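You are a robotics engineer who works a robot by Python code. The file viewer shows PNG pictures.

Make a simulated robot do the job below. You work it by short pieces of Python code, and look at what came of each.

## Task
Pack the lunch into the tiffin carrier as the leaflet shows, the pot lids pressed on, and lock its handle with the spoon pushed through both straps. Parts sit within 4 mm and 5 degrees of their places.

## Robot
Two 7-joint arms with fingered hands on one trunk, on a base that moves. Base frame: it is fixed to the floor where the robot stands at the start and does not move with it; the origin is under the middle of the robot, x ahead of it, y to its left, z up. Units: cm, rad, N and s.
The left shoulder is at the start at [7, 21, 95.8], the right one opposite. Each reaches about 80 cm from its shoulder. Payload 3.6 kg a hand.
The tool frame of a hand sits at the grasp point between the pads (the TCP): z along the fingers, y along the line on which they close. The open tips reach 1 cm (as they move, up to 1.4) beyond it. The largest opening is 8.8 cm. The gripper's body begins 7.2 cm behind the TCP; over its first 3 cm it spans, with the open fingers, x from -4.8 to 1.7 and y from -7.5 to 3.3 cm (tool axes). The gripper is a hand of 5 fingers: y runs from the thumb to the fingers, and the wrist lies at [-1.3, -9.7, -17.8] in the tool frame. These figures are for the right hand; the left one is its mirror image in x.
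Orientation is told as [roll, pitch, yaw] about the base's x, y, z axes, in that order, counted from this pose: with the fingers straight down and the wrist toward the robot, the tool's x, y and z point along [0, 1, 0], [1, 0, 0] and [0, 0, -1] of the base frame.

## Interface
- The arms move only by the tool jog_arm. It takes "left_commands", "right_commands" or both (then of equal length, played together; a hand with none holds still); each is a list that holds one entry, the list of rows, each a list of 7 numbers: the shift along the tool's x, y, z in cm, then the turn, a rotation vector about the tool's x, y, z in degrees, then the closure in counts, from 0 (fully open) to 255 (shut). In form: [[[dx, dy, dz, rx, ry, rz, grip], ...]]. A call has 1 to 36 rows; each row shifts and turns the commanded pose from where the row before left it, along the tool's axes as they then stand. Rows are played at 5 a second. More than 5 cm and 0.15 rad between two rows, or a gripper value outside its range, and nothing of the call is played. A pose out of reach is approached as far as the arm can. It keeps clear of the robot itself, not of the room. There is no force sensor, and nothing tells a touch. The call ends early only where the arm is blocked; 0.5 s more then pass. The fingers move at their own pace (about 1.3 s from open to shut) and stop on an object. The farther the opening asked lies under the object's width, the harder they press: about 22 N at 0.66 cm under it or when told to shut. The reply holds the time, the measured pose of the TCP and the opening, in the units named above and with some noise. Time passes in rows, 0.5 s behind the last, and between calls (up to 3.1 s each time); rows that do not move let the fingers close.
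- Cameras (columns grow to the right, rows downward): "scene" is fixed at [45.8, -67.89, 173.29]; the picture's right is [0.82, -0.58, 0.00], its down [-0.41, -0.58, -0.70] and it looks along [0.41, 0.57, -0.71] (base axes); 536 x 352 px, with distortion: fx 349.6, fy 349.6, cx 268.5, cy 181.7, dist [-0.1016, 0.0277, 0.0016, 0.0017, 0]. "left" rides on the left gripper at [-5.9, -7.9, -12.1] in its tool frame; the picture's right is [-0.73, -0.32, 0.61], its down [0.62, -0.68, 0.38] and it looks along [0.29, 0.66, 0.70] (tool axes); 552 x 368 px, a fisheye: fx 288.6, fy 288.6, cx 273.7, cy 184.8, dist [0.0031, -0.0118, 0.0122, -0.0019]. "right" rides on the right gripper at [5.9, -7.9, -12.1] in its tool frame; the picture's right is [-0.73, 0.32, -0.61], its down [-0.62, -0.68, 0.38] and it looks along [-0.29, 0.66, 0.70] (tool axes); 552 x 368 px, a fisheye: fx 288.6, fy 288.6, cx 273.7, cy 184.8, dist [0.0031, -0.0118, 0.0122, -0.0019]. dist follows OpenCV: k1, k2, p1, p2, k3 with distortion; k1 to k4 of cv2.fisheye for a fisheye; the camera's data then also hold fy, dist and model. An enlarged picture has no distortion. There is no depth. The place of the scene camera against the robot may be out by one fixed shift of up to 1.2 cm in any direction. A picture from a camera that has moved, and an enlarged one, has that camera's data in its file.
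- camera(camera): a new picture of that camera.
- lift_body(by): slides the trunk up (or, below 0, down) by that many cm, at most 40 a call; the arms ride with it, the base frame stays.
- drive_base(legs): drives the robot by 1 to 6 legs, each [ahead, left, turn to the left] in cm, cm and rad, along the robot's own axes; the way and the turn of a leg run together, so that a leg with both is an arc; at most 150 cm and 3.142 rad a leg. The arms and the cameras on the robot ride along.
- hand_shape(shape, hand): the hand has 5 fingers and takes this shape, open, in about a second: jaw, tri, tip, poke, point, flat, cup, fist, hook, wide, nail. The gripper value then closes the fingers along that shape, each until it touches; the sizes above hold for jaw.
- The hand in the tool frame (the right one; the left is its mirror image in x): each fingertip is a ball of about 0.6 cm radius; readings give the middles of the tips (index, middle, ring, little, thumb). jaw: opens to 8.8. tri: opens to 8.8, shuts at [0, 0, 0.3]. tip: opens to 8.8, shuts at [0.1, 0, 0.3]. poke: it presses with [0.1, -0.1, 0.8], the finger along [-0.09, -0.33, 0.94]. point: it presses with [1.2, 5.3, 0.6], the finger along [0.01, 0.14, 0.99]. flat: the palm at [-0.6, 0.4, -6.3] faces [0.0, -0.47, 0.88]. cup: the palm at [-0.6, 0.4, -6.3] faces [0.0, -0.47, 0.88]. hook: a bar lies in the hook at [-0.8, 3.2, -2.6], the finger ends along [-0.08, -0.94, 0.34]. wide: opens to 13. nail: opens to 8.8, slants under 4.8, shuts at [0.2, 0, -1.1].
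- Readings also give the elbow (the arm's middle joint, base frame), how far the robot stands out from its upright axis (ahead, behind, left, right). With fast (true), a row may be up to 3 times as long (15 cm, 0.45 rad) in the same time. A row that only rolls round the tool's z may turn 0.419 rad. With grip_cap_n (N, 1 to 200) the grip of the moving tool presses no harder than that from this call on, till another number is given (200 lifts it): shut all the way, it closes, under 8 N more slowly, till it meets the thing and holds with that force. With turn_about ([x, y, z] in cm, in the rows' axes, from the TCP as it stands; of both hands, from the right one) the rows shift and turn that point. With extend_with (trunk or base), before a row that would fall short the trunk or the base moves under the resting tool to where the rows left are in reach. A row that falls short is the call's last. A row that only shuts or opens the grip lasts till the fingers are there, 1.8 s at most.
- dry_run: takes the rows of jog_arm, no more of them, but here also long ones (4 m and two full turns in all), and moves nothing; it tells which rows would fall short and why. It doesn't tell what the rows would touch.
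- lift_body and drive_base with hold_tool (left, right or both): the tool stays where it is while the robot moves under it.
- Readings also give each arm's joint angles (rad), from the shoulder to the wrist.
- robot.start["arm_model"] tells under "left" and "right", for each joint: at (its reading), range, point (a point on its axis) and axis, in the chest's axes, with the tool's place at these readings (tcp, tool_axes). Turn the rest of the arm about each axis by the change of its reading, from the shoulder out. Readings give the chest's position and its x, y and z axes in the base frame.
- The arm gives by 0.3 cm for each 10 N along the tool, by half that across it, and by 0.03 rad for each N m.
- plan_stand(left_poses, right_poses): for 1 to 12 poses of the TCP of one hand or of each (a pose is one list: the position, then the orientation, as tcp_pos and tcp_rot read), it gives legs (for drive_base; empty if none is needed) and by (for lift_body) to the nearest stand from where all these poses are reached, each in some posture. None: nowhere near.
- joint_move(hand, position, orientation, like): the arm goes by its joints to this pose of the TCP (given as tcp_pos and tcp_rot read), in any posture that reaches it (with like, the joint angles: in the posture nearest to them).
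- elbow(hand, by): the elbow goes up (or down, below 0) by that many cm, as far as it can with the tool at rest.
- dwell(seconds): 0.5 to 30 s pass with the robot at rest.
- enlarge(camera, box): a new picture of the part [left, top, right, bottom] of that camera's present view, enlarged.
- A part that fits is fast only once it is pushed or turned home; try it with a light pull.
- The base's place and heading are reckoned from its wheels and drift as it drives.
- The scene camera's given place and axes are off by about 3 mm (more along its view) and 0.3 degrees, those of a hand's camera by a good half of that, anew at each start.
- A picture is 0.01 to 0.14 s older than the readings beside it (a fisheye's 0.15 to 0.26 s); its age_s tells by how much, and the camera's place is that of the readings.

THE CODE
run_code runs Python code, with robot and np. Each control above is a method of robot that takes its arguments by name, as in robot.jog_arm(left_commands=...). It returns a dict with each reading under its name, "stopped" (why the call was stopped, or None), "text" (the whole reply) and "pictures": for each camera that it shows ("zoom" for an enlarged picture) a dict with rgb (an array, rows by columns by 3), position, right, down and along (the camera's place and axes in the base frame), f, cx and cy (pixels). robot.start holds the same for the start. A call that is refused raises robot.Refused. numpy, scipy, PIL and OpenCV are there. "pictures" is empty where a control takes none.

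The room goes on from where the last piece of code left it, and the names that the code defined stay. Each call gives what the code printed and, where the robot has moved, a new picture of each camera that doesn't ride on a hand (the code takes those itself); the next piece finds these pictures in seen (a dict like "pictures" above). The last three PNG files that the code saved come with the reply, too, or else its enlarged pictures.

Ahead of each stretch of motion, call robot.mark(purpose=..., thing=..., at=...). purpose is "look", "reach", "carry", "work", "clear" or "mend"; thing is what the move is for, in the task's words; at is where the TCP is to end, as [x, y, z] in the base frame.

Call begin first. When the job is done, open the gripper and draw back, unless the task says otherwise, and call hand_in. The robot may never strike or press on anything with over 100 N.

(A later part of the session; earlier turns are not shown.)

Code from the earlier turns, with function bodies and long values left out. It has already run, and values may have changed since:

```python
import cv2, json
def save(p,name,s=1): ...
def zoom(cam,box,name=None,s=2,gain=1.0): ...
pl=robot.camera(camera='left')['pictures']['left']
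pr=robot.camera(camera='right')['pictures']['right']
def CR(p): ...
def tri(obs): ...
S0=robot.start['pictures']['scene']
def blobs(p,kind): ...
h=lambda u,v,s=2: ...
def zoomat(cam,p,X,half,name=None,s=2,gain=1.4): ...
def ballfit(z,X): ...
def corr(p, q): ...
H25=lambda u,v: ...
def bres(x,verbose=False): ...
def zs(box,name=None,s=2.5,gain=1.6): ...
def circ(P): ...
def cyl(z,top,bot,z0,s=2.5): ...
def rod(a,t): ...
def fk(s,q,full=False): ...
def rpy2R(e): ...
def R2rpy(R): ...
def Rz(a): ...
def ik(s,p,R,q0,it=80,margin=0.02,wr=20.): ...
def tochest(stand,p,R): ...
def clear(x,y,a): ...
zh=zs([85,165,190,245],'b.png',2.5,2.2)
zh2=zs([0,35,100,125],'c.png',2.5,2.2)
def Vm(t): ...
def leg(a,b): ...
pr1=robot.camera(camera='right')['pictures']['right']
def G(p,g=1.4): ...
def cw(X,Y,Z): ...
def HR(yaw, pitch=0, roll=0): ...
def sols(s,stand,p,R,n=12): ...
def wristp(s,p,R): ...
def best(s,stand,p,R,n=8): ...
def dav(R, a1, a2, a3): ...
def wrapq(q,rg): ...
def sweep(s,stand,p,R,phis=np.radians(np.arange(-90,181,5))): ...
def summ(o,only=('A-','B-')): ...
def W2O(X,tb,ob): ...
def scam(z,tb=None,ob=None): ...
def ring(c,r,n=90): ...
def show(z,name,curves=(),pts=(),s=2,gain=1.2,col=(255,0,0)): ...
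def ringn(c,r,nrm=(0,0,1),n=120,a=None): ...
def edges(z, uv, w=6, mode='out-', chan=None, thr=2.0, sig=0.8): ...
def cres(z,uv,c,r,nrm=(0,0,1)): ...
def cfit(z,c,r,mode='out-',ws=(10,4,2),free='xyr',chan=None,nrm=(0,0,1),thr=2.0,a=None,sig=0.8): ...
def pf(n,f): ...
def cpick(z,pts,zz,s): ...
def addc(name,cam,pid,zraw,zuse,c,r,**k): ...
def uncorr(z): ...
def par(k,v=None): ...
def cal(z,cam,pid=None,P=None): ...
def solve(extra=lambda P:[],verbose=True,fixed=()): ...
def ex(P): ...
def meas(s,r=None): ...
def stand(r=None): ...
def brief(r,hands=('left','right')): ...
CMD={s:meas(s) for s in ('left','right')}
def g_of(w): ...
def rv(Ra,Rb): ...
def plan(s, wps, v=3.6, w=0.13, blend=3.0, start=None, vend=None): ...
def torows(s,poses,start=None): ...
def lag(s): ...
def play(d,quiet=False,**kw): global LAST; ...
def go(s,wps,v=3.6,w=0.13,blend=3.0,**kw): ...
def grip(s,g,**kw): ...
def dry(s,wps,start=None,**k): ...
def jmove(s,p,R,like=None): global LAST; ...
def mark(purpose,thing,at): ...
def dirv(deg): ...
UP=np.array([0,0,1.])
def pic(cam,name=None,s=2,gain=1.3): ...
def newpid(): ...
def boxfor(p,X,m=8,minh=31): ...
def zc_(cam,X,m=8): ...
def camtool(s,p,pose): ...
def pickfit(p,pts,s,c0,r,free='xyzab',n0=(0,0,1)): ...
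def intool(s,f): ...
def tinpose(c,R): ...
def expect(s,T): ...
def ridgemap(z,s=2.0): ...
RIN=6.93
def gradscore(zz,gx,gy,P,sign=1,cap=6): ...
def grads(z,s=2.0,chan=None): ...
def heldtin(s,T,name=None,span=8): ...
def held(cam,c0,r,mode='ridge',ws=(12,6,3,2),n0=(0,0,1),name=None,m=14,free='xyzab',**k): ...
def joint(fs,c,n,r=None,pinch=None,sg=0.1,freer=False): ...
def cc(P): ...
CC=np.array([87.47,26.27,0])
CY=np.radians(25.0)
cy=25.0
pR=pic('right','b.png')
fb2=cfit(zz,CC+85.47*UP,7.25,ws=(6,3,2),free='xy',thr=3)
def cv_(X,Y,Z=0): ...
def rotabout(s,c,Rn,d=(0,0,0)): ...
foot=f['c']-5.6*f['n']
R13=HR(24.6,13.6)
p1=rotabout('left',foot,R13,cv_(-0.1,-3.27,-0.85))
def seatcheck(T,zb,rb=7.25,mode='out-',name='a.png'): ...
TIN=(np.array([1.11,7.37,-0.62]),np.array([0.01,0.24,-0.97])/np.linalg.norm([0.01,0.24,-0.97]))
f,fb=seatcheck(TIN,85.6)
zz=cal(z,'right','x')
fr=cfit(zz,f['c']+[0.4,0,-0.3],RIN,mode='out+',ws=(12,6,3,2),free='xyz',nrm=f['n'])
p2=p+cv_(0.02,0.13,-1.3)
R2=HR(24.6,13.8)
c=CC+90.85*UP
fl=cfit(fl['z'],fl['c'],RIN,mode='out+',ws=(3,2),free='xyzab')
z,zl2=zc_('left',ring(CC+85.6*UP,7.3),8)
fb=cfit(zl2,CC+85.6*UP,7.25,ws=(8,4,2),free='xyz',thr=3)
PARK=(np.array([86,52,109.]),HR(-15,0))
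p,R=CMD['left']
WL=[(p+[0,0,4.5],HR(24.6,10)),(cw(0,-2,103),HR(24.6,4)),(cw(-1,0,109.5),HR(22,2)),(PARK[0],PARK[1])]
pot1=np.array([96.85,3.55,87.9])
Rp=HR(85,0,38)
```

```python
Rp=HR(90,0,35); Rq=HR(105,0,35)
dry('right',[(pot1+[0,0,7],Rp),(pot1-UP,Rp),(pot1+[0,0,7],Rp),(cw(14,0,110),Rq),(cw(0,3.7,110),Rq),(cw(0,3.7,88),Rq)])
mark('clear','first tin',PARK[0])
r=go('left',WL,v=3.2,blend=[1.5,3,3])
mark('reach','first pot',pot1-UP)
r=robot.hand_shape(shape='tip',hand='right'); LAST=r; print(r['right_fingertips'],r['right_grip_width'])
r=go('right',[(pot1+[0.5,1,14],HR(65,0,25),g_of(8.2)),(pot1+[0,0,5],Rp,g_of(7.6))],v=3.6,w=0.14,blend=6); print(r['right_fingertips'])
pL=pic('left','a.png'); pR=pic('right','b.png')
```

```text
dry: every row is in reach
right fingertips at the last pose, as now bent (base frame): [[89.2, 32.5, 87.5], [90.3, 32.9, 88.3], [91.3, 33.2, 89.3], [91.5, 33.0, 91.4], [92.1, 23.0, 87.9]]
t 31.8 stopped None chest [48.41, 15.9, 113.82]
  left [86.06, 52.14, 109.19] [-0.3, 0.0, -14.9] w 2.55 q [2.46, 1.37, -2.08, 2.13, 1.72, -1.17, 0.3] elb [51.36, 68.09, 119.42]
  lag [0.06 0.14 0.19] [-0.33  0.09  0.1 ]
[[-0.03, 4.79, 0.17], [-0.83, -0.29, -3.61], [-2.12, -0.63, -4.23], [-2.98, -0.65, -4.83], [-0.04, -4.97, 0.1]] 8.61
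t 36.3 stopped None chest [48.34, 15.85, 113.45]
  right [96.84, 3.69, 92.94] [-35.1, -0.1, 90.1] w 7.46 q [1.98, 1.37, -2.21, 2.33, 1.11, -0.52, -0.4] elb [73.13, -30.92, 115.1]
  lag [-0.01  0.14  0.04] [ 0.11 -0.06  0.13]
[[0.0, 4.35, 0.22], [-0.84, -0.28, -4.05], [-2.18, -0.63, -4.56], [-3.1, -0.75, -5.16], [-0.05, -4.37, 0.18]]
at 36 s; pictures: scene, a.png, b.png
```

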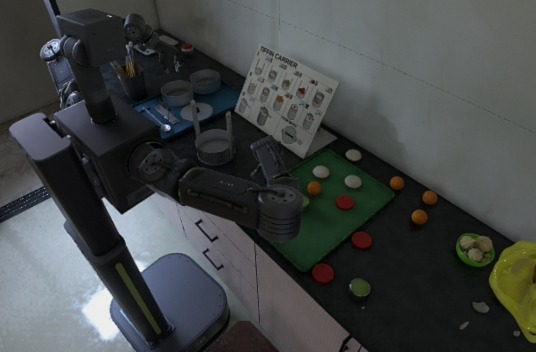

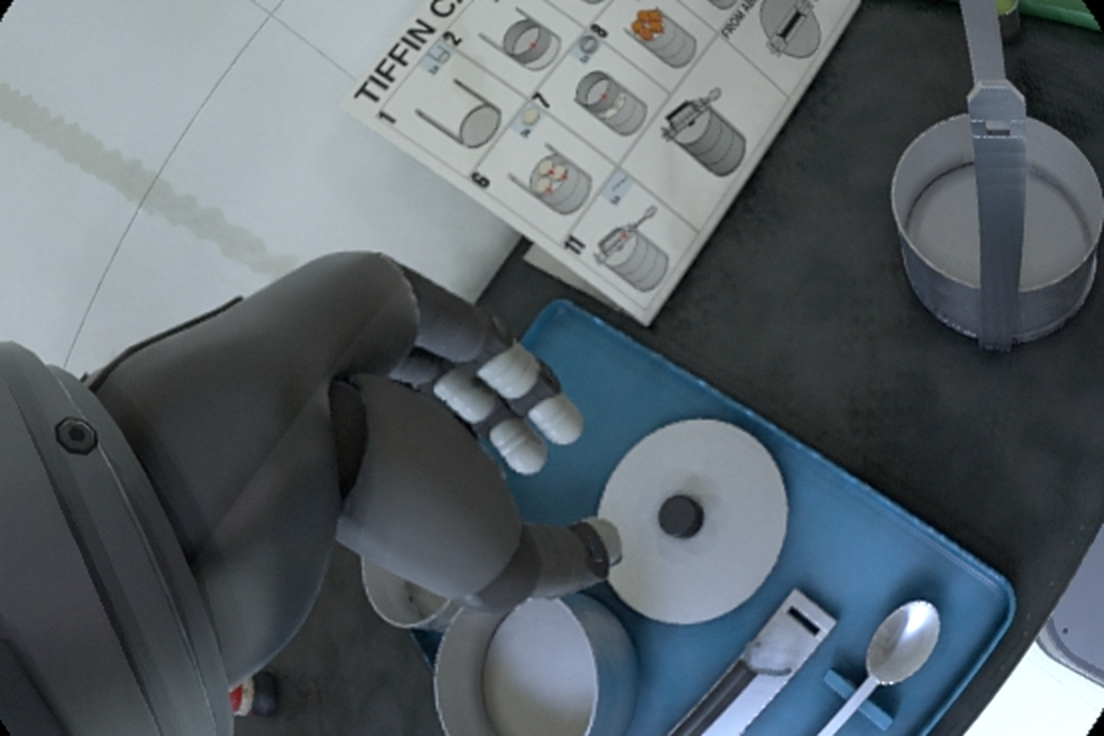

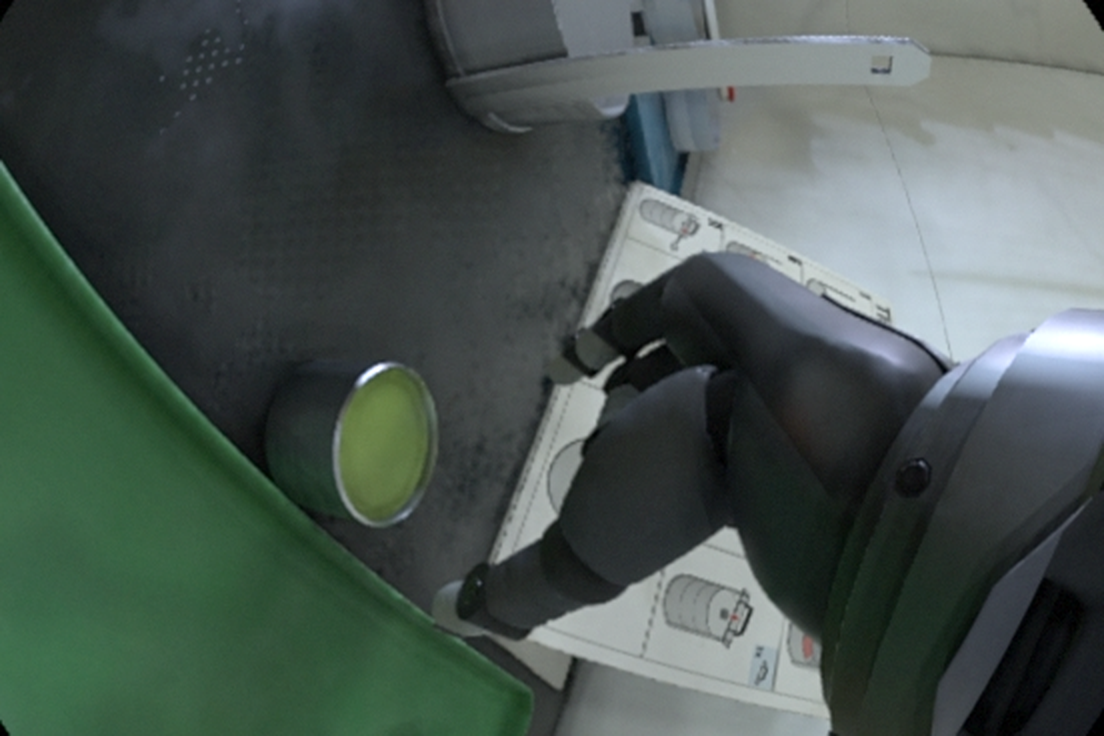

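```python
RPOT=2.6
fp=held('right',pot1,RPOT,mode='out-',ws=(25,12,6,3,2),free='xyz',sig=1.2,m=25,name='a.png')
z=zoom('right',[190,130,370,345]); zz=cal(z,'right','x'); p,R=CMD['right']
tips=np.array(LAST['right_fingertips'])
def sph(z,c,r):
    d=c-z['position']; D=np.linalg.norm(d); return ringn(c-d/D*r*r/D,r*np.sqrt(max(0,1-r*r/D/D)),d/D,n=30)
show(zz,'b.png',[sph(zz,p+R@t,0.6) for t in tips[[0,4]]])
print(camtool('right',z,CMD['right'])[0])
z=zoom('scene',[235,125,325,215]); zz=cal(z,'scene')
show(zz,'c.png',[sph(zz,p+R@t,0.6) for t in tips]+[sph(zz,p+R@[6.4,-9.1,-13.3],2.3),sph(zz,p+R@[-1.26,-9.7,-17.8],5.5)],s=2.5,gain=2)
```

```text
held right c [96.956, 3.965, 88.011] r 2.600 n [0.0, 0.0] 113 0.33
[  5.75  -7.94 -12.06]
at 36 s; pictures: a.png, b.png, c.png
```

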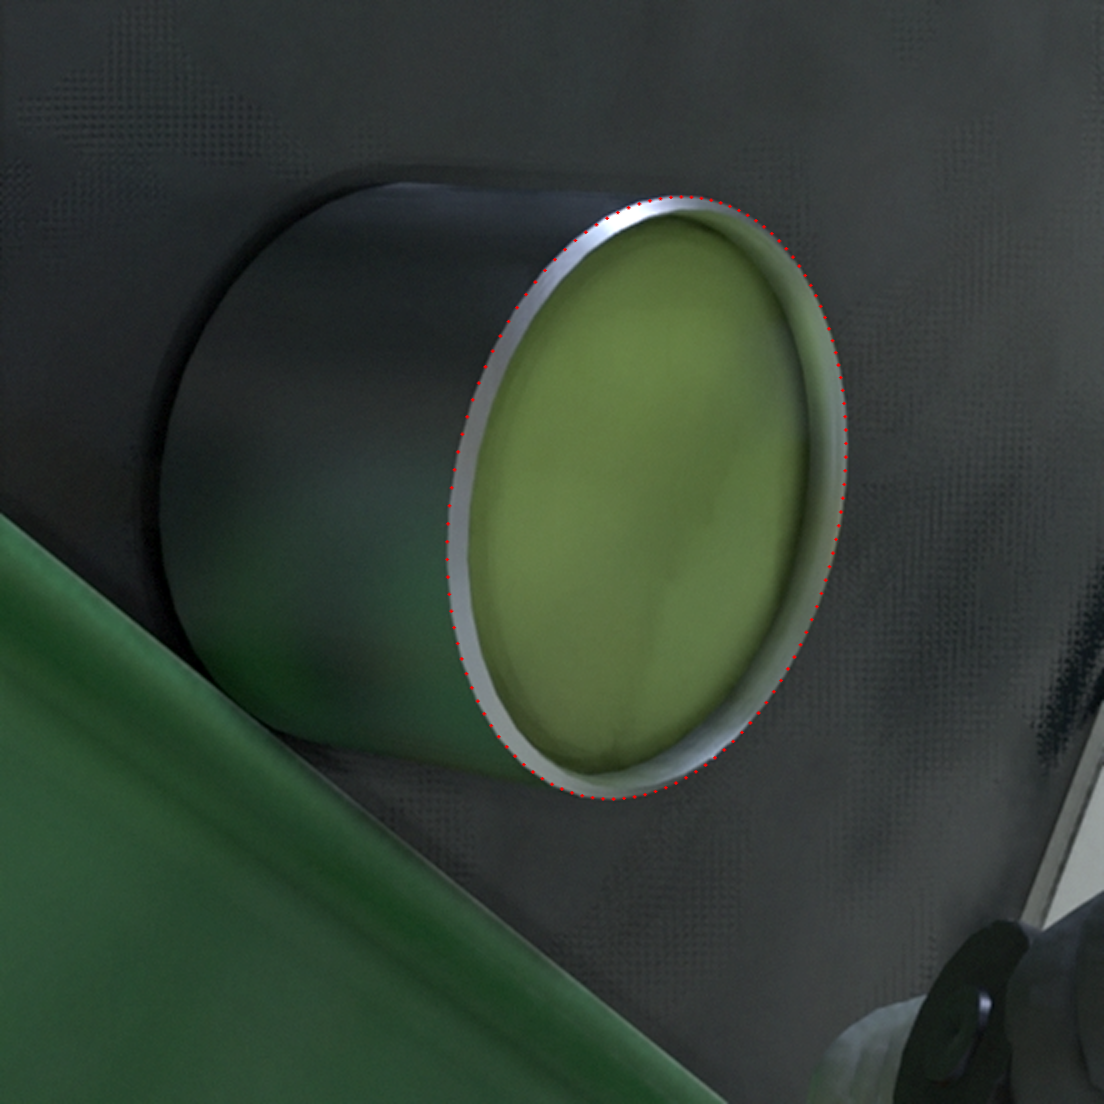

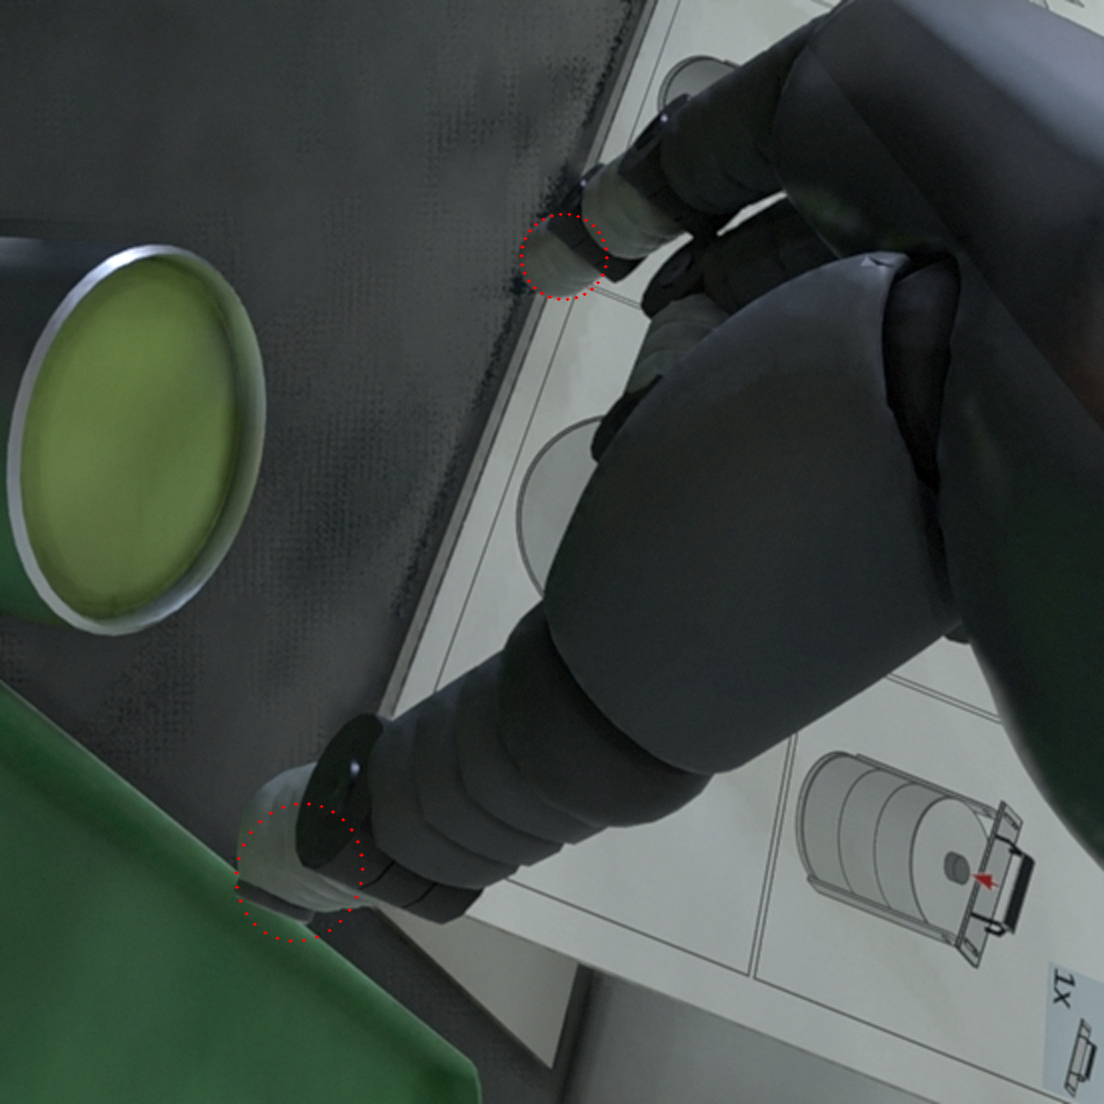

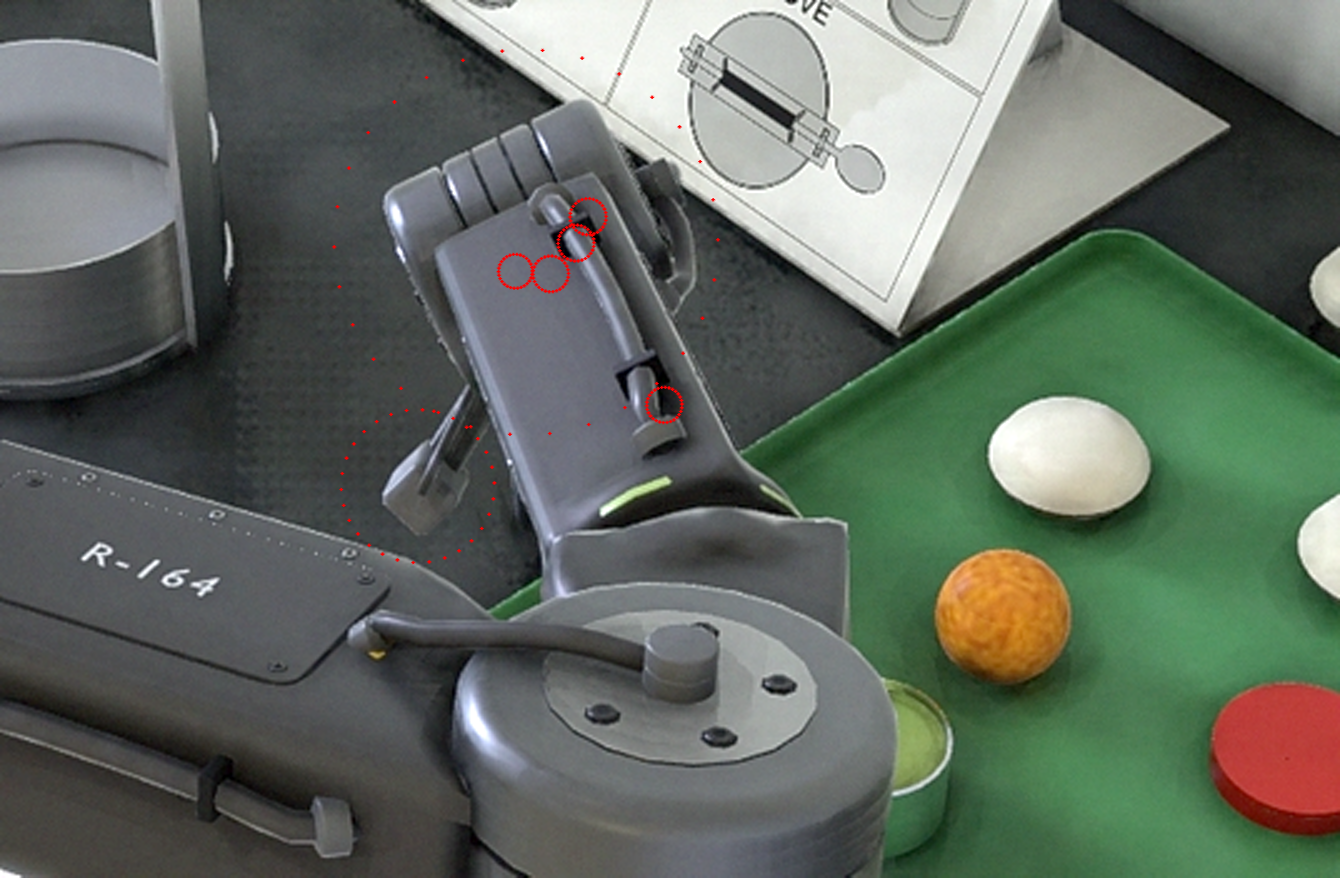

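```python
WR=np.array([-1.26,-9.69,-17.78]); AX=np.array([0,0.604,0.797]); BX=np.array([0,0.797,-0.604])
def handmodel(w,side='right',shape='tip'):
    S=[]  # x,y,z,r,tag
    def cap(a,b,ra,rb,tag):
        n=max(2,int(np.linalg.norm(np.array(a)-b)/0.4))
        for t in np.linspace(0,1,n): S.append([*(np.array(a)*(1-t)+np.array(b)*t),ra*(1-t)+rb*t,tag])
    y=w/2+0.6; k=(y-0.6)/4.4
    xs={'tip':[0.0],'tri':[0.6,-0.8],'jaw':[0.5,-0.9,-2.3,-3.6]}[shape]
    for i,xb in enumerate([0.7,-0.8,-2.3,-3.8]):
        mcp=[xb,1.9,-5.4]
        if i<len(xs):
            x=xs[i]; dz=-1.3 if i==3 else 0; dip=[x+(xb-x)*0.25,y+0.8-1.1*k,-1.1+dz*0.6]; pip=[x+(xb-x)*0.5,y+1.5-2.3*k,-2.5+dz*0.4]
            cap([x,y,0.2+dz],dip,0.6,0.7,0); cap(dip,pip,0.7,0.75,0); cap(pip,mcp,0.75,0.8,0)
        else:
            pip=[xb,1.9,-2.3]; cap(mcp,pip,0.8,0.75,1); cap(pip,[xb,0.4,-2.4],0.75,0.7,1); cap([xb,0.4,-2.4],[xb,-0.4,-4.2],0.7,0.6,1)
    ip=[0,-y-0.9+0.9*k,-1.3]; mp=[0,-y-2.2+2.4*k,-3.6]
    cap([0,-y,0.2],ip,0.6,0.8,2); cap(ip,mp,0.8,0.95,2); cap(mp,[0,-4.0,-6.5],1.2,1.5,2)
    for x in np.linspace(-3.7,0.6,5): cap([x,1.2,-6.0],[x*0.75-0.3,-3.6,-10.0],1.2,1.5,3)
    for d,rr in ((4.5,3.6),(5.8,4.0),(7.2,4.0),(8.2,3.4)):
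        for a in np.linspace(0,2*np.pi,28,endpoint=False): S.append([*(WR+AX*d+(rr-0.4)*(np.cos(a)*BX+np.sin(a)*np.array([1,0,0]))),0.4,4])
    S.append([*WR,5.6,5]); S.append([6.3,-8.7,-12.9,1.8,6]); cap([6.3,-8.7,-12.9],[2.7,-6.5,-13.2],0.7,0.7,6)
    S=np.array(S)
    if side=='left': S[:,0]*=-1
    return S
def drawhand(zz,pose,S,name,s=2.5,gain=1.0,tags=(0,1,2,3,4,5,6)):
    p,R=pose; show(zz,name,[sph(zz,p+R@a[:3],a[3])[::3 if a[3]<3 else 1] for a in S[::2] if a[4] in tags],s=s,gain=gain)
drawhand(zh,meas('right',robot.start),handmodel(8.8,'right','jaw'),'a.png',gain=2)
drawhand(zh2,meas('left',robot.start),handmodel(8.8,'left','jaw'),'b.png',gain=2)
z=zoom('right',[190,100,552,368]); drawhand(cal(z,'right','x'),CMD['right'],handmodel(7.5),'c.png',s=2,gain=2,tags=(0,1,2))
```

```text
at 36 s; pictures: a.png, b.png, c.png
```

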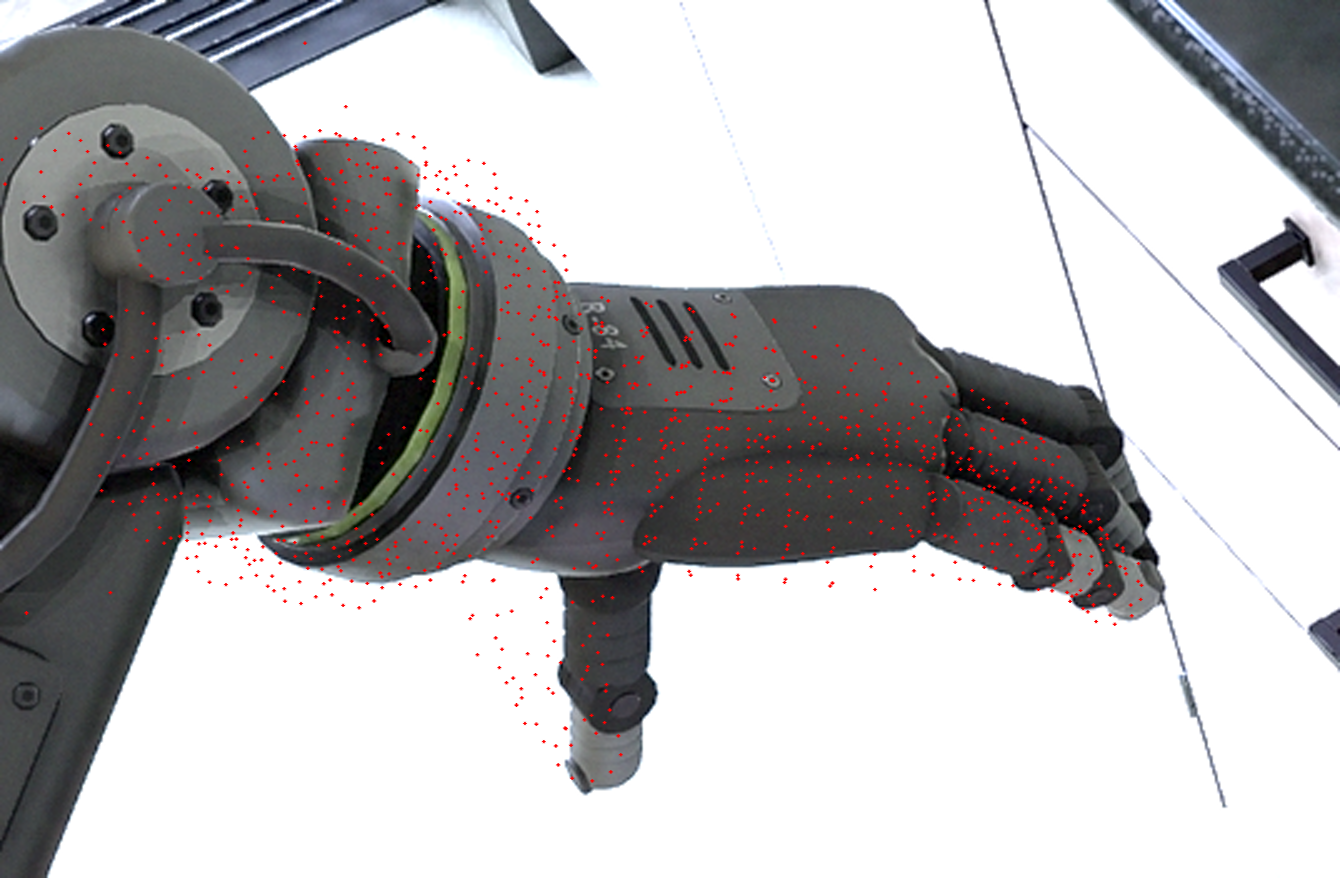

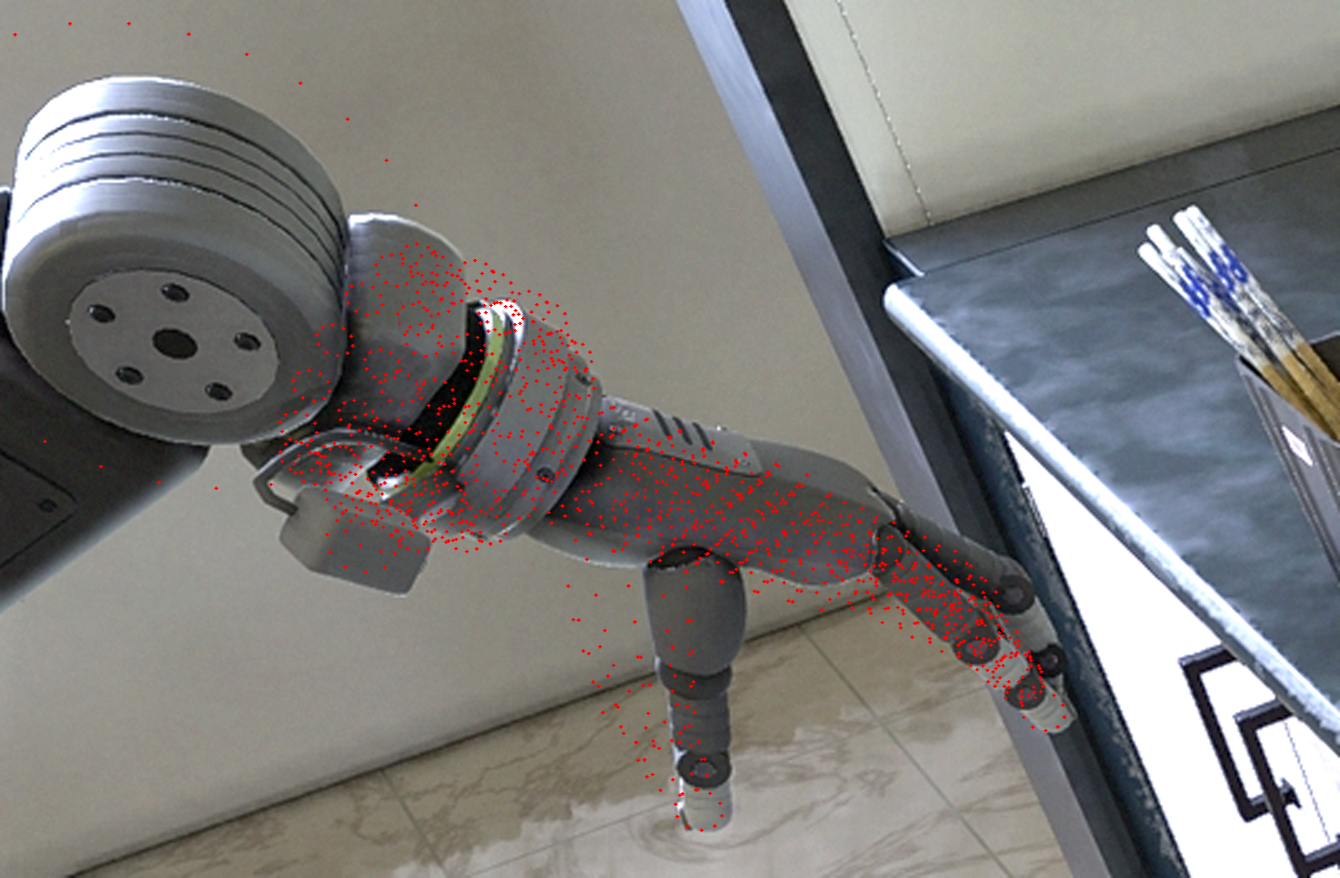

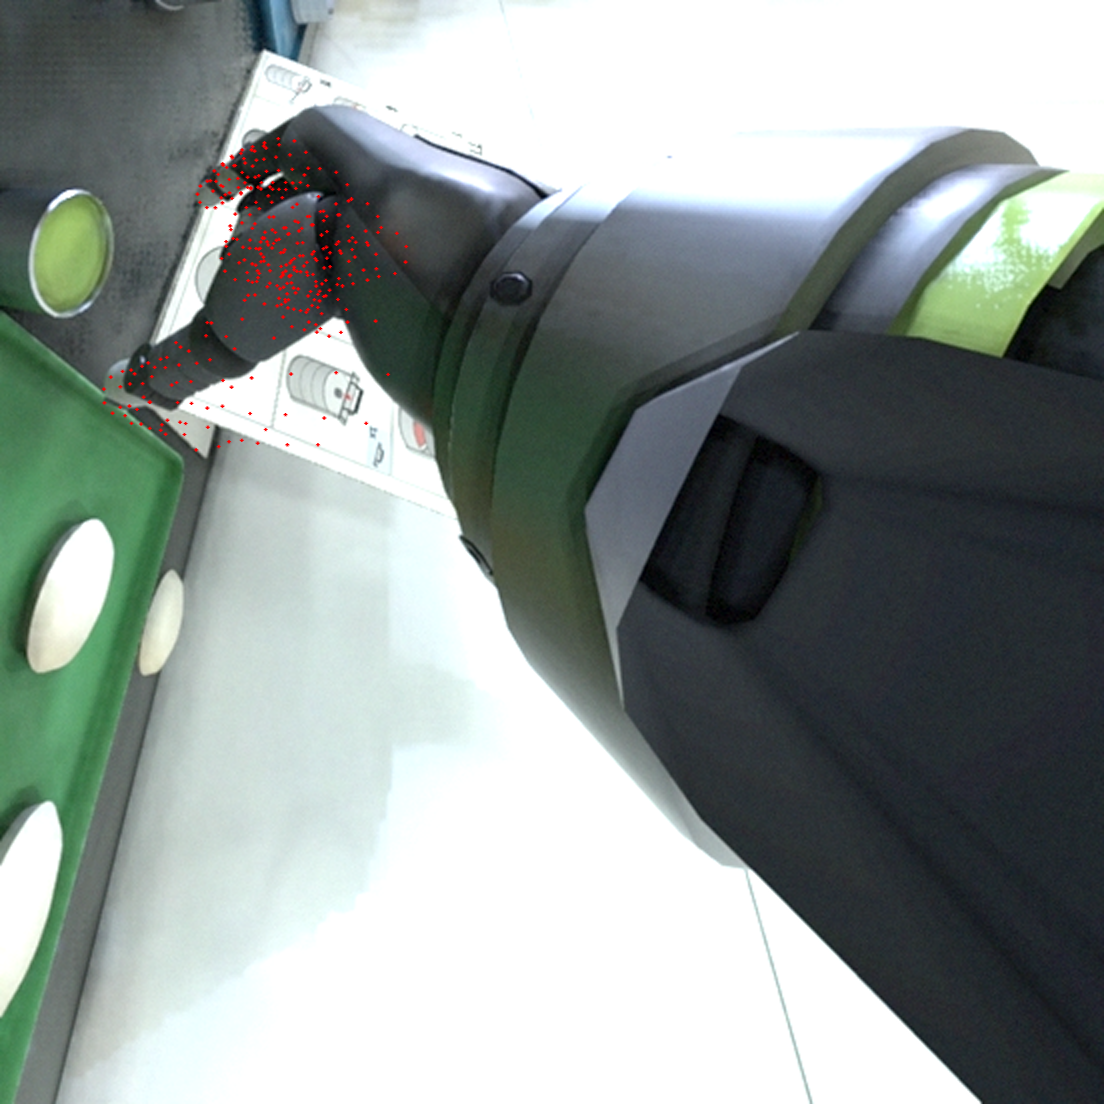

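```python
def handmodel(w,side='right',shape='tip'):
    S=[]
    def cap(a,b,ra,rb,tag):
        n=max(2,int(np.linalg.norm(np.array(a)-b)/0.4))
        for t in np.linspace(0,1,n): S.append([*(np.array(a)*(1-t)+np.array(b)*t),ra*(1-t)+rb*t,tag])
    y=w/2+0.6; k=(y-0.6)/4.4
    xs={'tip':[0.0],'tri':[0.6,-0.8],'jaw':[0.5,-0.9,-2.3,-3.6]}[shape]
    for i,xb in enumerate([0.8,-0.8,-2.3,-3.8]):
        mcp=[xb,2.3,-5.5]
        if i<len(xs):
            x=xs[i]; dz=-1.3 if i==3 else 0; dip=[x+(xb-x)*0.25,y+1.0-1.3*k,-1.1+dz*0.6]; pip=[x+(xb-x)*0.5,y+1.9-2.5*k,-2.6+dz*0.4]
            cap([x,y,0.2+dz],dip,0.6,0.7,0); cap(dip,pip,0.7,0.75,0); cap(pip,mcp,0.75,0.8,0)
        else:
            pip=[xb,1.9,-2.4]; cap(mcp,pip,0.8,0.75,1); cap(pip,[xb,0.4,-2.6],0.75,0.7,1); cap([xb,0.4,-2.6],[xb,-0.4,-4.2],0.7,0.6,1)
    ip=[0,-1.5-3.3*k,-1.3]; mp=[0,-2.9-1.7*k,-3.6]
    cap([0,-y,0.2],ip,0.6,0.8,2); cap(ip,mp,0.8,0.9,2); cap(mp,[0,-4.2,-6.5],1.2,1.4,2)
    for x in np.linspace(-3.6,0.6,5): cap([x,1.9,-6.3],[x*0.75-0.3,-3.6,-10.0],1.3,1.6,3)
    for d,rr in ((3,3.7),(4.5,3.7),(5.8,3.6),(7.2,3.5),(8.2,3.1)):
        for a in np.linspace(0,2*np.pi,28,endpoint=False): S.append([*(WR+AX*d+(rr-0.4)*(np.cos(a)*BX+np.sin(a)*np.array([1,0,0]))),0.4,4])
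    S.append([*WR,5.4,5]); S.append([6.4,-9.0,-13.2,2.0,6]); cap([6.3,-8.7,-12.9],[2.7,-6.5,-13.2],0.7,0.7,6)
    S=np.array(S)
    if side=='left': S[:,0]*=-1
    return S
def ccs(P): d=(np.array(P)-CC)@Rz(CY); return np.c_[-d[:,1],d[:,0],d[:,2]]
def clearance(S,p,R,rim,others=()):
    P=ccs(p+S[:,:3]@R.T); r=S[:,3]; out={}
    d=np.c_[np.maximum(np.abs(np.abs(P[:,0])-7.45)-0.2,0),np.maximum(np.abs(P[:,1])-1.1,0),np.maximum(P[:,2]-105.9,0)]; v=np.linalg.norm(d,axis=1)-r; out['strap']=(v.min(),int(S[v.argmin(),4]))
    v=np.hypot(np.abs(np.hypot(P[:,0],P[:,1])-6.96),np.maximum(P[:,2]-rim,0))-0.08-r; out['wall']=(v.min(),int(S[v.argmin(),4]))
    if len(others):
        v=np.min([np.hypot(np.maximum(np.hypot(P[:,0]-o[0],P[:,1]-o[1])-o[3],0),np.maximum(P[:,2]-o[2],0))-r for o in others],0); out['other']=(v.min(),int(S[v.argmin(),4]))
    out['floor']=((P[:,2]-r).min()-84.5,0)
    return out
def fmt(o): return ' '.join('%s %.2f(%d)'%(k,*v) for k,v in o.items() if k!='floor')
POS={'B':(0,3.7),'A':(-3.2,-1.85),'C':(3.2,-1.85)}
S=handmodel(6.5)
for n,yaws,rolls in (('B',(65,72,80,88),(30,35,40,45,50)),('A',(20,30,40),(-15,-8,0,8)),('C',(-40,-30,-20),(0,10,20,30))):
    oth=[(*POS[k],88.9,2.92) for k in POS if k!=n]
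    for yaw in yaws:
        for roll in rolls:
            R=HR(cy+yaw,0,roll); print(n,yaw,roll,fmt(clearance(S,cw(*POS[n],88.5)-R@[0,0,0.2],R,90.9,oth)))
```

```text
B 65 30 strap 1.30(5) wall -0.09(0) other -0.01(2)
B 65 35 strap 2.24(4) wall -0.09(0) other -0.07(2)
B 65 40 strap 2.27(3) wall -0.09(0) other -0.12(2)
B 65 45 strap 2.11(3) wall -0.09(0) other -0.18(2)
B 65 50 strap 1.96(3) wall -0.09(0) other -0.24(2)
B 72 30 strap 0.33(5) wall 0.17(0) other 0.35(2)
B 72 35 strap 1.26(4) wall 0.17(0) other 0.23(2)
B 72 40 strap 2.02(4) wall 0.17(0) other 0.10(2)
B 72 45 strap 2.43(0) wall 0.17(0) other -0.02(2)
B 72 50 strap 2.33(0) wall 0.17(0) other -0.15(2)
B 80 30 strap -0.71(5) wall 0.50(0) other 0.73(2)
B 80 35 strap 0.06(4) wall 0.50(0) other 0.60(2)
B 80 40 strap 0.83(4) wall 0.50(0) other 0.47(2)
B 80 45 strap 1.62(4) wall 0.50(0) other 0.34(2)
B 80 50 strap 2.37(0) wall 0.50(0) other 0.19(2)
B 88 30 strap -1.54(5) wall 0.85(0) other 1.21(2)
B 88 35 strap -0.40(4) wall 0.85(0) other 1.06(2)
B 88 40 strap -0.26(4) wall 0.85(0) other 0.88(2)
B 88 45 strap 0.43(4) wall 0.85(0) other 0.68(0)
B 88 50 strap 1.26(4) wall 0.85(0) other 0.44(0)
A 20 -15 strap 2.21(0) wall 0.46(2) other 0.38(1)
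A 20 -8 strap 2.05(0) wall 0.33(2) other 0.90(1)
A 20 0 strap 1.54(3) wall 0.12(2) other 1.39(0)
A 20 8 strap 0.69(3) wall -0.11(2) other 1.39(0)
A 30 -15 strap 0.83(5) wall 0.91(0) other 0.38(1)
A 30 -8 strap 1.39(0) wall 0.78(0) other 0.90(1)
A 30 0 strap 1.02(0) wall 0.53(0) other 1.45(1)
A 30 8 strap 0.50(3) wall 0.24(0) other 1.92(1)
A 40 -15 strap -1.00(5) wall 0.46(0) other 0.38(1)
A 40 -8 strap 0.52(5) wall 0.33(0) other 0.90(1)
A 40 0 strap 0.48(0) wall 0.14(0) other 1.32(2)
A 40 8 strap 0.19(0) wall -0.14(0) other 1.39(2)
C -40 0 strap -0.02(3) wall -0.29(1) other 1.32(2)
C -40 10 strap -0.01(3) wall 0.09(1) other 1.19(2)
C -40 20 strap -0.40(5) wall 0.50(0) other 0.99(2)
C -40 30 strap -1.99(5) wall 0.50(0) other 0.73(2)
C -30 0 strap -0.40(3) wall -0.13(1) other 1.93(0)
C -30 10 strap -0.27(1) wall 0.04(1) other 1.70(0)
C -30 20 strap 0.15(1) wall 0.55(1) other 1.48(0)
C -30 30 strap -0.14(5) wall 0.94(2) other 1.13(0)
C -20 0 strap -1.10(3) wall -0.22(1) other 1.26(0)
C -20 10 strap -0.43(1) wall -0.01(1) other 1.08(0)
C -20 20 strap 0.13(1) wall 0.50(2) other 0.85(0)
C -20 30 strap 0.78(1) wall 0.50(2) other 0.63(0)
at 36 s; pictures: none, as the robot has not moved
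```

```python
for n,yaw,roll in (('B',78,41),('A',25,-8),('C',-20,28),('C',-15,28),('C',-25,25),('C',-10,35)):
    R=HR(cy+yaw,0,roll); oth=[(*POS[k],88.9,2.92) for k in POS if k!=n]
    print(n,yaw,roll,fmt(clearance(S,cw(*POS[n],88.5)-R@[0,0,0.2],R,90.9,oth)))
    for Z in (88.5,100,110): print('    ',Z,summ(sweep('right',stand(),cw(*POS[n],Z),R)))
Rp=HR(92,0,41); RB=HR(cy+78,0,41)
g1=np.array([96.85,3.78,87.15])-Rp@[0,0,0.2]
r=go('right',[(g1+[0,0,2.5],Rp,g_of(6.9)),(g1,Rp,g_of(6.6))],v=2,blend=1); print(r['right_fingertips'])
fp=held('right',[96.9,3.85,88.0],RPOT,mode='out-',ws=(25,12,6,3,2),free='xyz',sig=1.2,m=35,name='a.png')
print(intool('right',fp),camtool('right',fp['raw'],CMD['right'])[0])
```

```text
B 78 41 strap 1.28(4) wall 0.41(0) other 0.34(2)
     88.5 B- 14..145 best 59 m0.31
     100 B- 55..160 best 75 m0.24
     110 A- 105..110 best 105 m0.02 ; B- 70..165 best 90 m0.31
A 25 -8 strap 1.71(0) wall 0.56(2) other 0.90(1)
     88.5 B- 65..160 best 90 m0.30
     100 B- 80..175 best 100 m0.27
     110 B- 85..165 best 110 m0.38
C -20 28 strap 0.64(1) wall 0.50(2) other 0.67(0)
     88.5 B- 145..160 best 150 m0.10
     100 B- 150..180 best 160 m0.19
     110 B- 160..180 best 170 m0.14
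C -15 28 strap 0.75(1) wall 0.29(2) other 0.39(0)
     88.5 B- 140..160 best 150 m0.12
     100 B- 145..180 best 160 m0.21
     110 B- 155..180 best 165 m0.18
C -25 25 strap 0.37(1) wall 0.71(2) other 1.04(0)
     88.5 B- 140..160 best 150 m0.12
     100 B- 150..180 best 160 m0.20
     110 B- 160..180 best 170 m0.14
C -10 35 strap 1.37(1) wall 0.10(2) other 0.01(0)
     88.5 B- 145..155 best 150 m0.07
     100 B- 150..175 best 160 m0.17
     110 B- 160..180 best 170 m0.14
t 37.7 stopped None chest [48.32, 15.88, 113.45]
  right [96.34, 3.94, 87.34] [-41.0, 0.1, 92.0] w 6.31 q [1.69, 1.35, -2.16, 2.32, 0.54, -0.4, -0.09] elb [74.04, -30.37, 112.99]
  lag [-0.38  0.16  0.04] [-0.12  0.03 -0.04]
[[-0.04, 3.87, 0.3], [-0.7, -0.27, -4.08], [-2.18, -0.63, -4.56], [-3.0, -0.71, -5.19], [-0.11, -3.82, 0.11]]
held right c [97.006, 4.05, 88.026] r 2.600 n [0.0, 0.0] 44 0.32
(array([-0.7 ,  0.26, -0.35]), array([-0.66,  0.  , -0.75])) [  5.85  -7.98 -12.3 ]
at 38 s; pictures: scene, a.png
```

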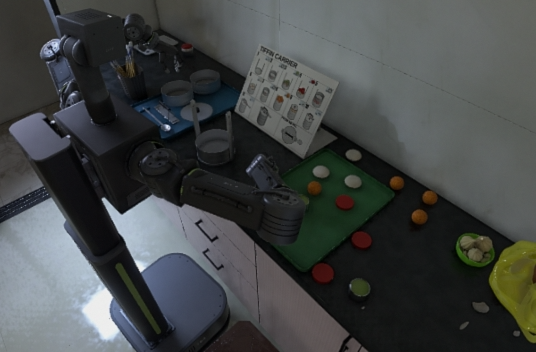

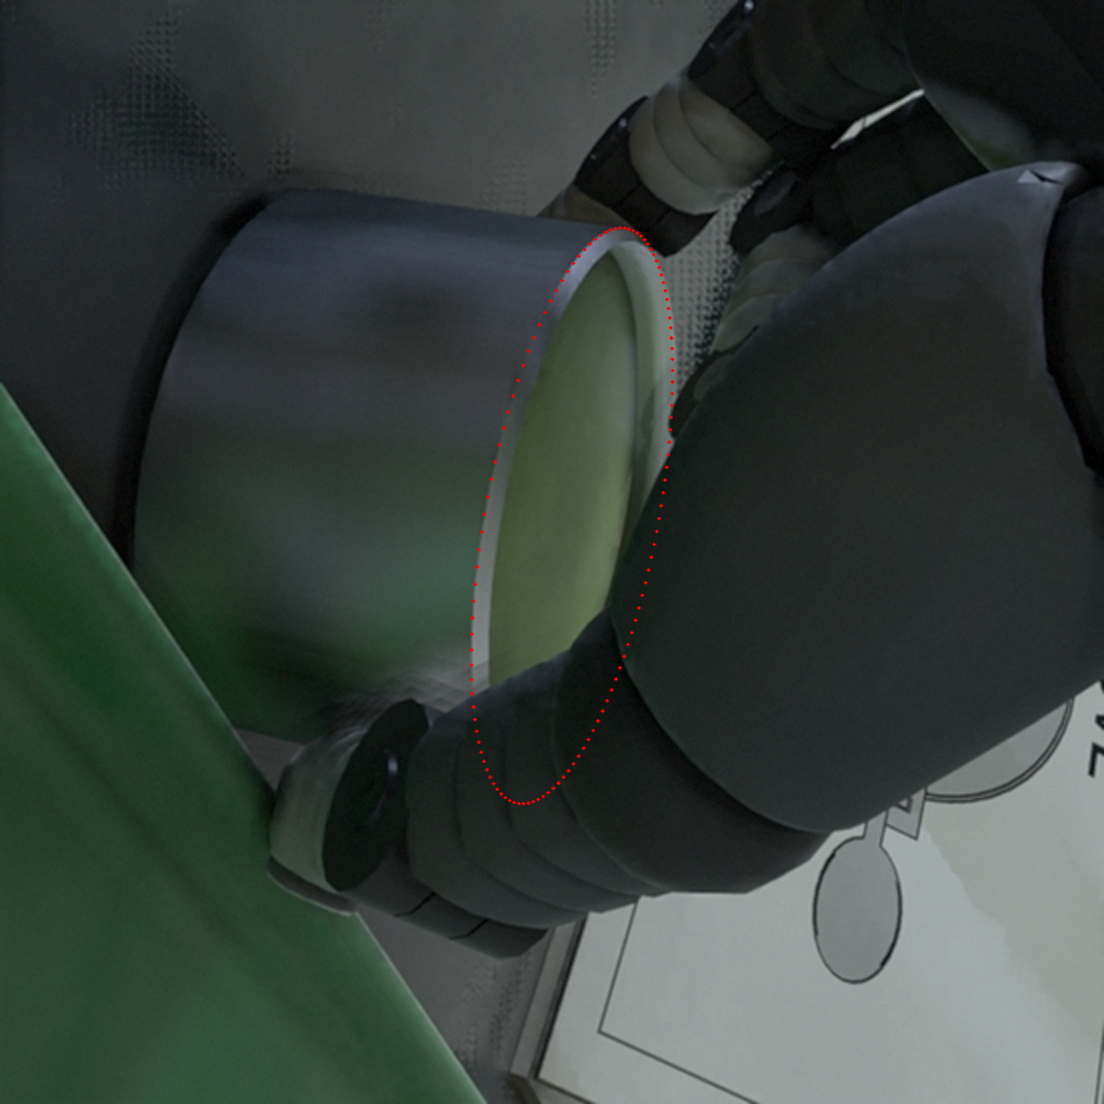

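```python
MS={'left':{},'right':{}}
def logmount(s,z):
    k=LAST['clock']
    if k not in MS[s]:
        a=camtool(s,z,CMD[s]); b=camtool(s,z,meas(s)); MS[s][k]=(a[0],b[0],a[1],b[1])
def mount(s):
    v=list(MS[s].values()); nom=np.array([5.9 if s=='right' else -5.9,-7.9,-12.1])
    t=(np.sum([a[1] for a in v],0)+3*nom)/(len(v)+3); M=np.mean([a[3] for a in v],0); U,_,Vt=np.linalg.svd(M); return t,U@Vt
def posed(z,s,pose):
    t,M=mount(s); o=dict(z); o['position']=pose[0]+pose[1]@t
    for k,a in zip(('right','down','along'),M): o[k]=pose[1]@a
    return o
def hcam(z,s,mode='avg'):
    # hand picture with a denoised place: 'cmd' rides exactly on the commanded pose
    if s=='scene': return cal(z,'scene')
    logmount(s,z); a=posed(z,s,CMD[s])
    if mode=='avg':
        b=posed(z,s,meas(s)); a['position']=0.5*a['position']+0.25*b['position']+0.25*np.array(z['position'])
        M=0.4*CR(a)+0.3*CR(b)+0.3*CR(z); U,_,Vt=np.linalg.svd(M); M=U@Vt; a['right'],a['down'],a['along']=M
    return cal(a,s,'x')
HM=['cmd']
def zc_(cam,X,m=8):
    p=robot.camera(camera=cam)['pictures'][cam]; z=zoom(cam,boxfor(hcam(p,cam,HM[0]),X,m)); return z,hcam(z,cam,HM[0])
for s,p,r0 in (('left',pl,robot.start),('right',pr,robot.start)):
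    b=camtool(s,p,meas(s,r0)); MS[s][0]=(b[0],b[0],b[1],b[1])
mark('carry','first pot',cw(0,3.7,88.2))
r=grip('right',255,grip_cap_n=12); print(r['right_fingertips'])
r=go('right',[(g1+[0,0,5],Rp)],v=2.5); print(r['right_fingertips'])
fp=held('right',[96.9,3.8,93.0],RPOT,mode='out-',ws=(25,12,6,3,2),free='xyz',sig=1.2,m=35); fp=cfit(fp['z'],fp['c'],RPOT,ws=(4,2),free='xyzab'); pf('pot',fp)
z,zz=zc_('right',np.r_[ring(fp['c'],3),ring(fp['c']-3.5*UP,3)],15); show(zz,'a.png',[ringn(fp['c'],RPOT,fp['n']),ringn(fp['c']-3.4*fp['n'],RPOT,fp['n'])],gain=1.6)
print(intool('right',fp))
```

```text
t 40.0 stopped None chest [48.32, 15.88, 113.45]
  right [96.37, 3.9, 87.34] [-41.0, 0.1, 92.0] w 4.86 q [1.69, 1.35, -2.17, 2.32, 0.55, -0.4, -0.1] elb [74.04, -30.37, 112.99]
  lag [-0.35  0.12  0.04] [-0.12  0.03 -0.04]
[[0.14, 2.1, 0.29], [-0.7, -0.32, -4.61], [-2.06, -0.53, -5.1], [-2.92, -0.58, -5.63], [-0.17, -3.8, 0.3]]
t 41.4 stopped None chest [48.35, 15.85, 113.45]
  right [96.68, 3.93, 92.23] [-40.7, 0.0, 92.1] w 4.63 q [1.88, 1.4, -2.17, 2.37, 0.87, -0.48, -0.32] elb [72.55, -31.12, 114.21]
  lag [-0.04  0.15 -0.07] [-0.01  0.26  0.07]
[[-0.14, 1.95, 0.32], [-0.72, -0.18, -4.91], [-2.13, -0.44, -5.51], [-3.14, -0.56, -5.92], [-0.03, -3.81, 0.26]]
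held right c [98.432, 4.499, 92.374] r 2.600 n [0.0, 0.0] 17 0.35
pot c [106.866, 12.196, 88.829] r 2.600 n [-0.125, -0.067] 28 0.34
(array([-5.6 ,  8.06,  9.47]), array([-0.55, -0.06, -0.83]))
at 41 s; pictures: scene, a.png
```

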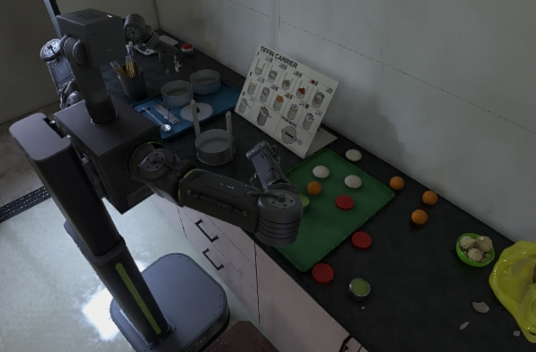

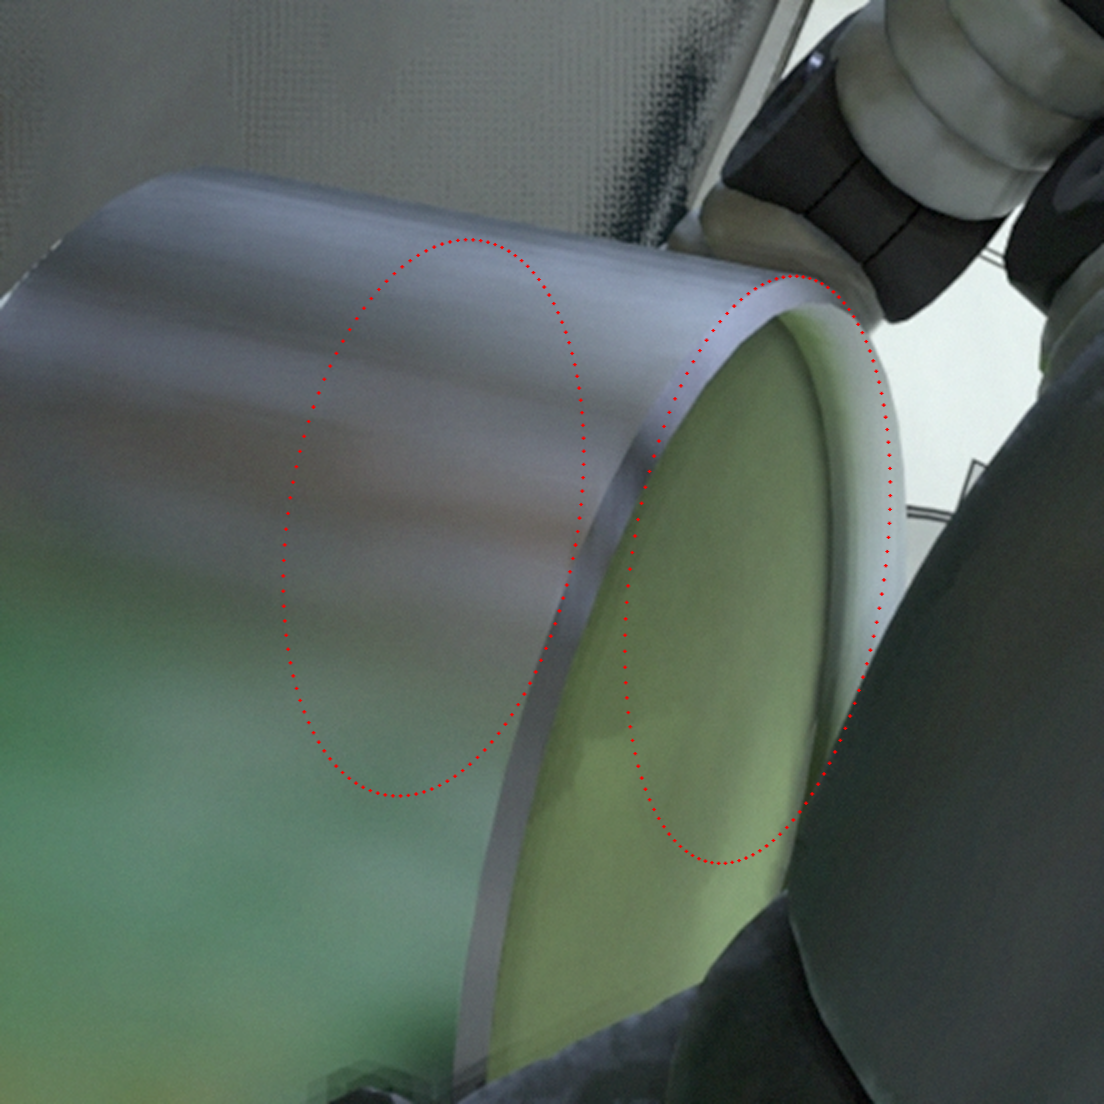

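```python
def search(zz,c0,r,n0=(0,0,1),sign=-1,span=(0.6,0.6,0.5),step=0.1,chan=None,cap=4,s=2.5):
    gx,gy=grads(zz,s,chan); bst=(-1,None)
    for dx in np.arange(-span[0],span[0]+1e-6,step):
        for dy in np.arange(-span[1],span[1]+1e-6,step):
            for dz in np.arange(-span[2],span[2]+1e-6,step):
                c=np.array(c0)+[dx,dy,dz]; sc=gradscore(zz,gx,gy,ringn(c,r,n0,n=48),sign,cap)
                if sc>bst[0]: bst=(sc,c)
    return bst[1]
p,R=CMD['right']; c0=p+R@[-0.6,-0.93,-0.4]
z,zz=zc_('right',np.r_[ring(c0,3),ring(c0-3.5*UP,3)],15); zpot=zz
show(zz,'a.png',[ringn(c0,RPOT),ringn(c0-3.4*UP,RPOT)],gain=1.6)
S1=robot.camera(camera='scene')['pictures']['scene']
a=zoom('scene',[225,135,410,285]); 
corners=[(236,208),(305,271),(394,193),(326,149)]
im=np.hstack([cv2.resize(np.hstack([G(P,1.6)[v-12:v+12,u-12:u+12] for P in (S0,S1)]).astype(np.uint8),None,fx=6,fy=6,interpolation=cv2.INTER_CUBIC) for u,v in corners]); save(im,'b.png')
```

```text
at 41 s; pictures: a.png, b.png
```

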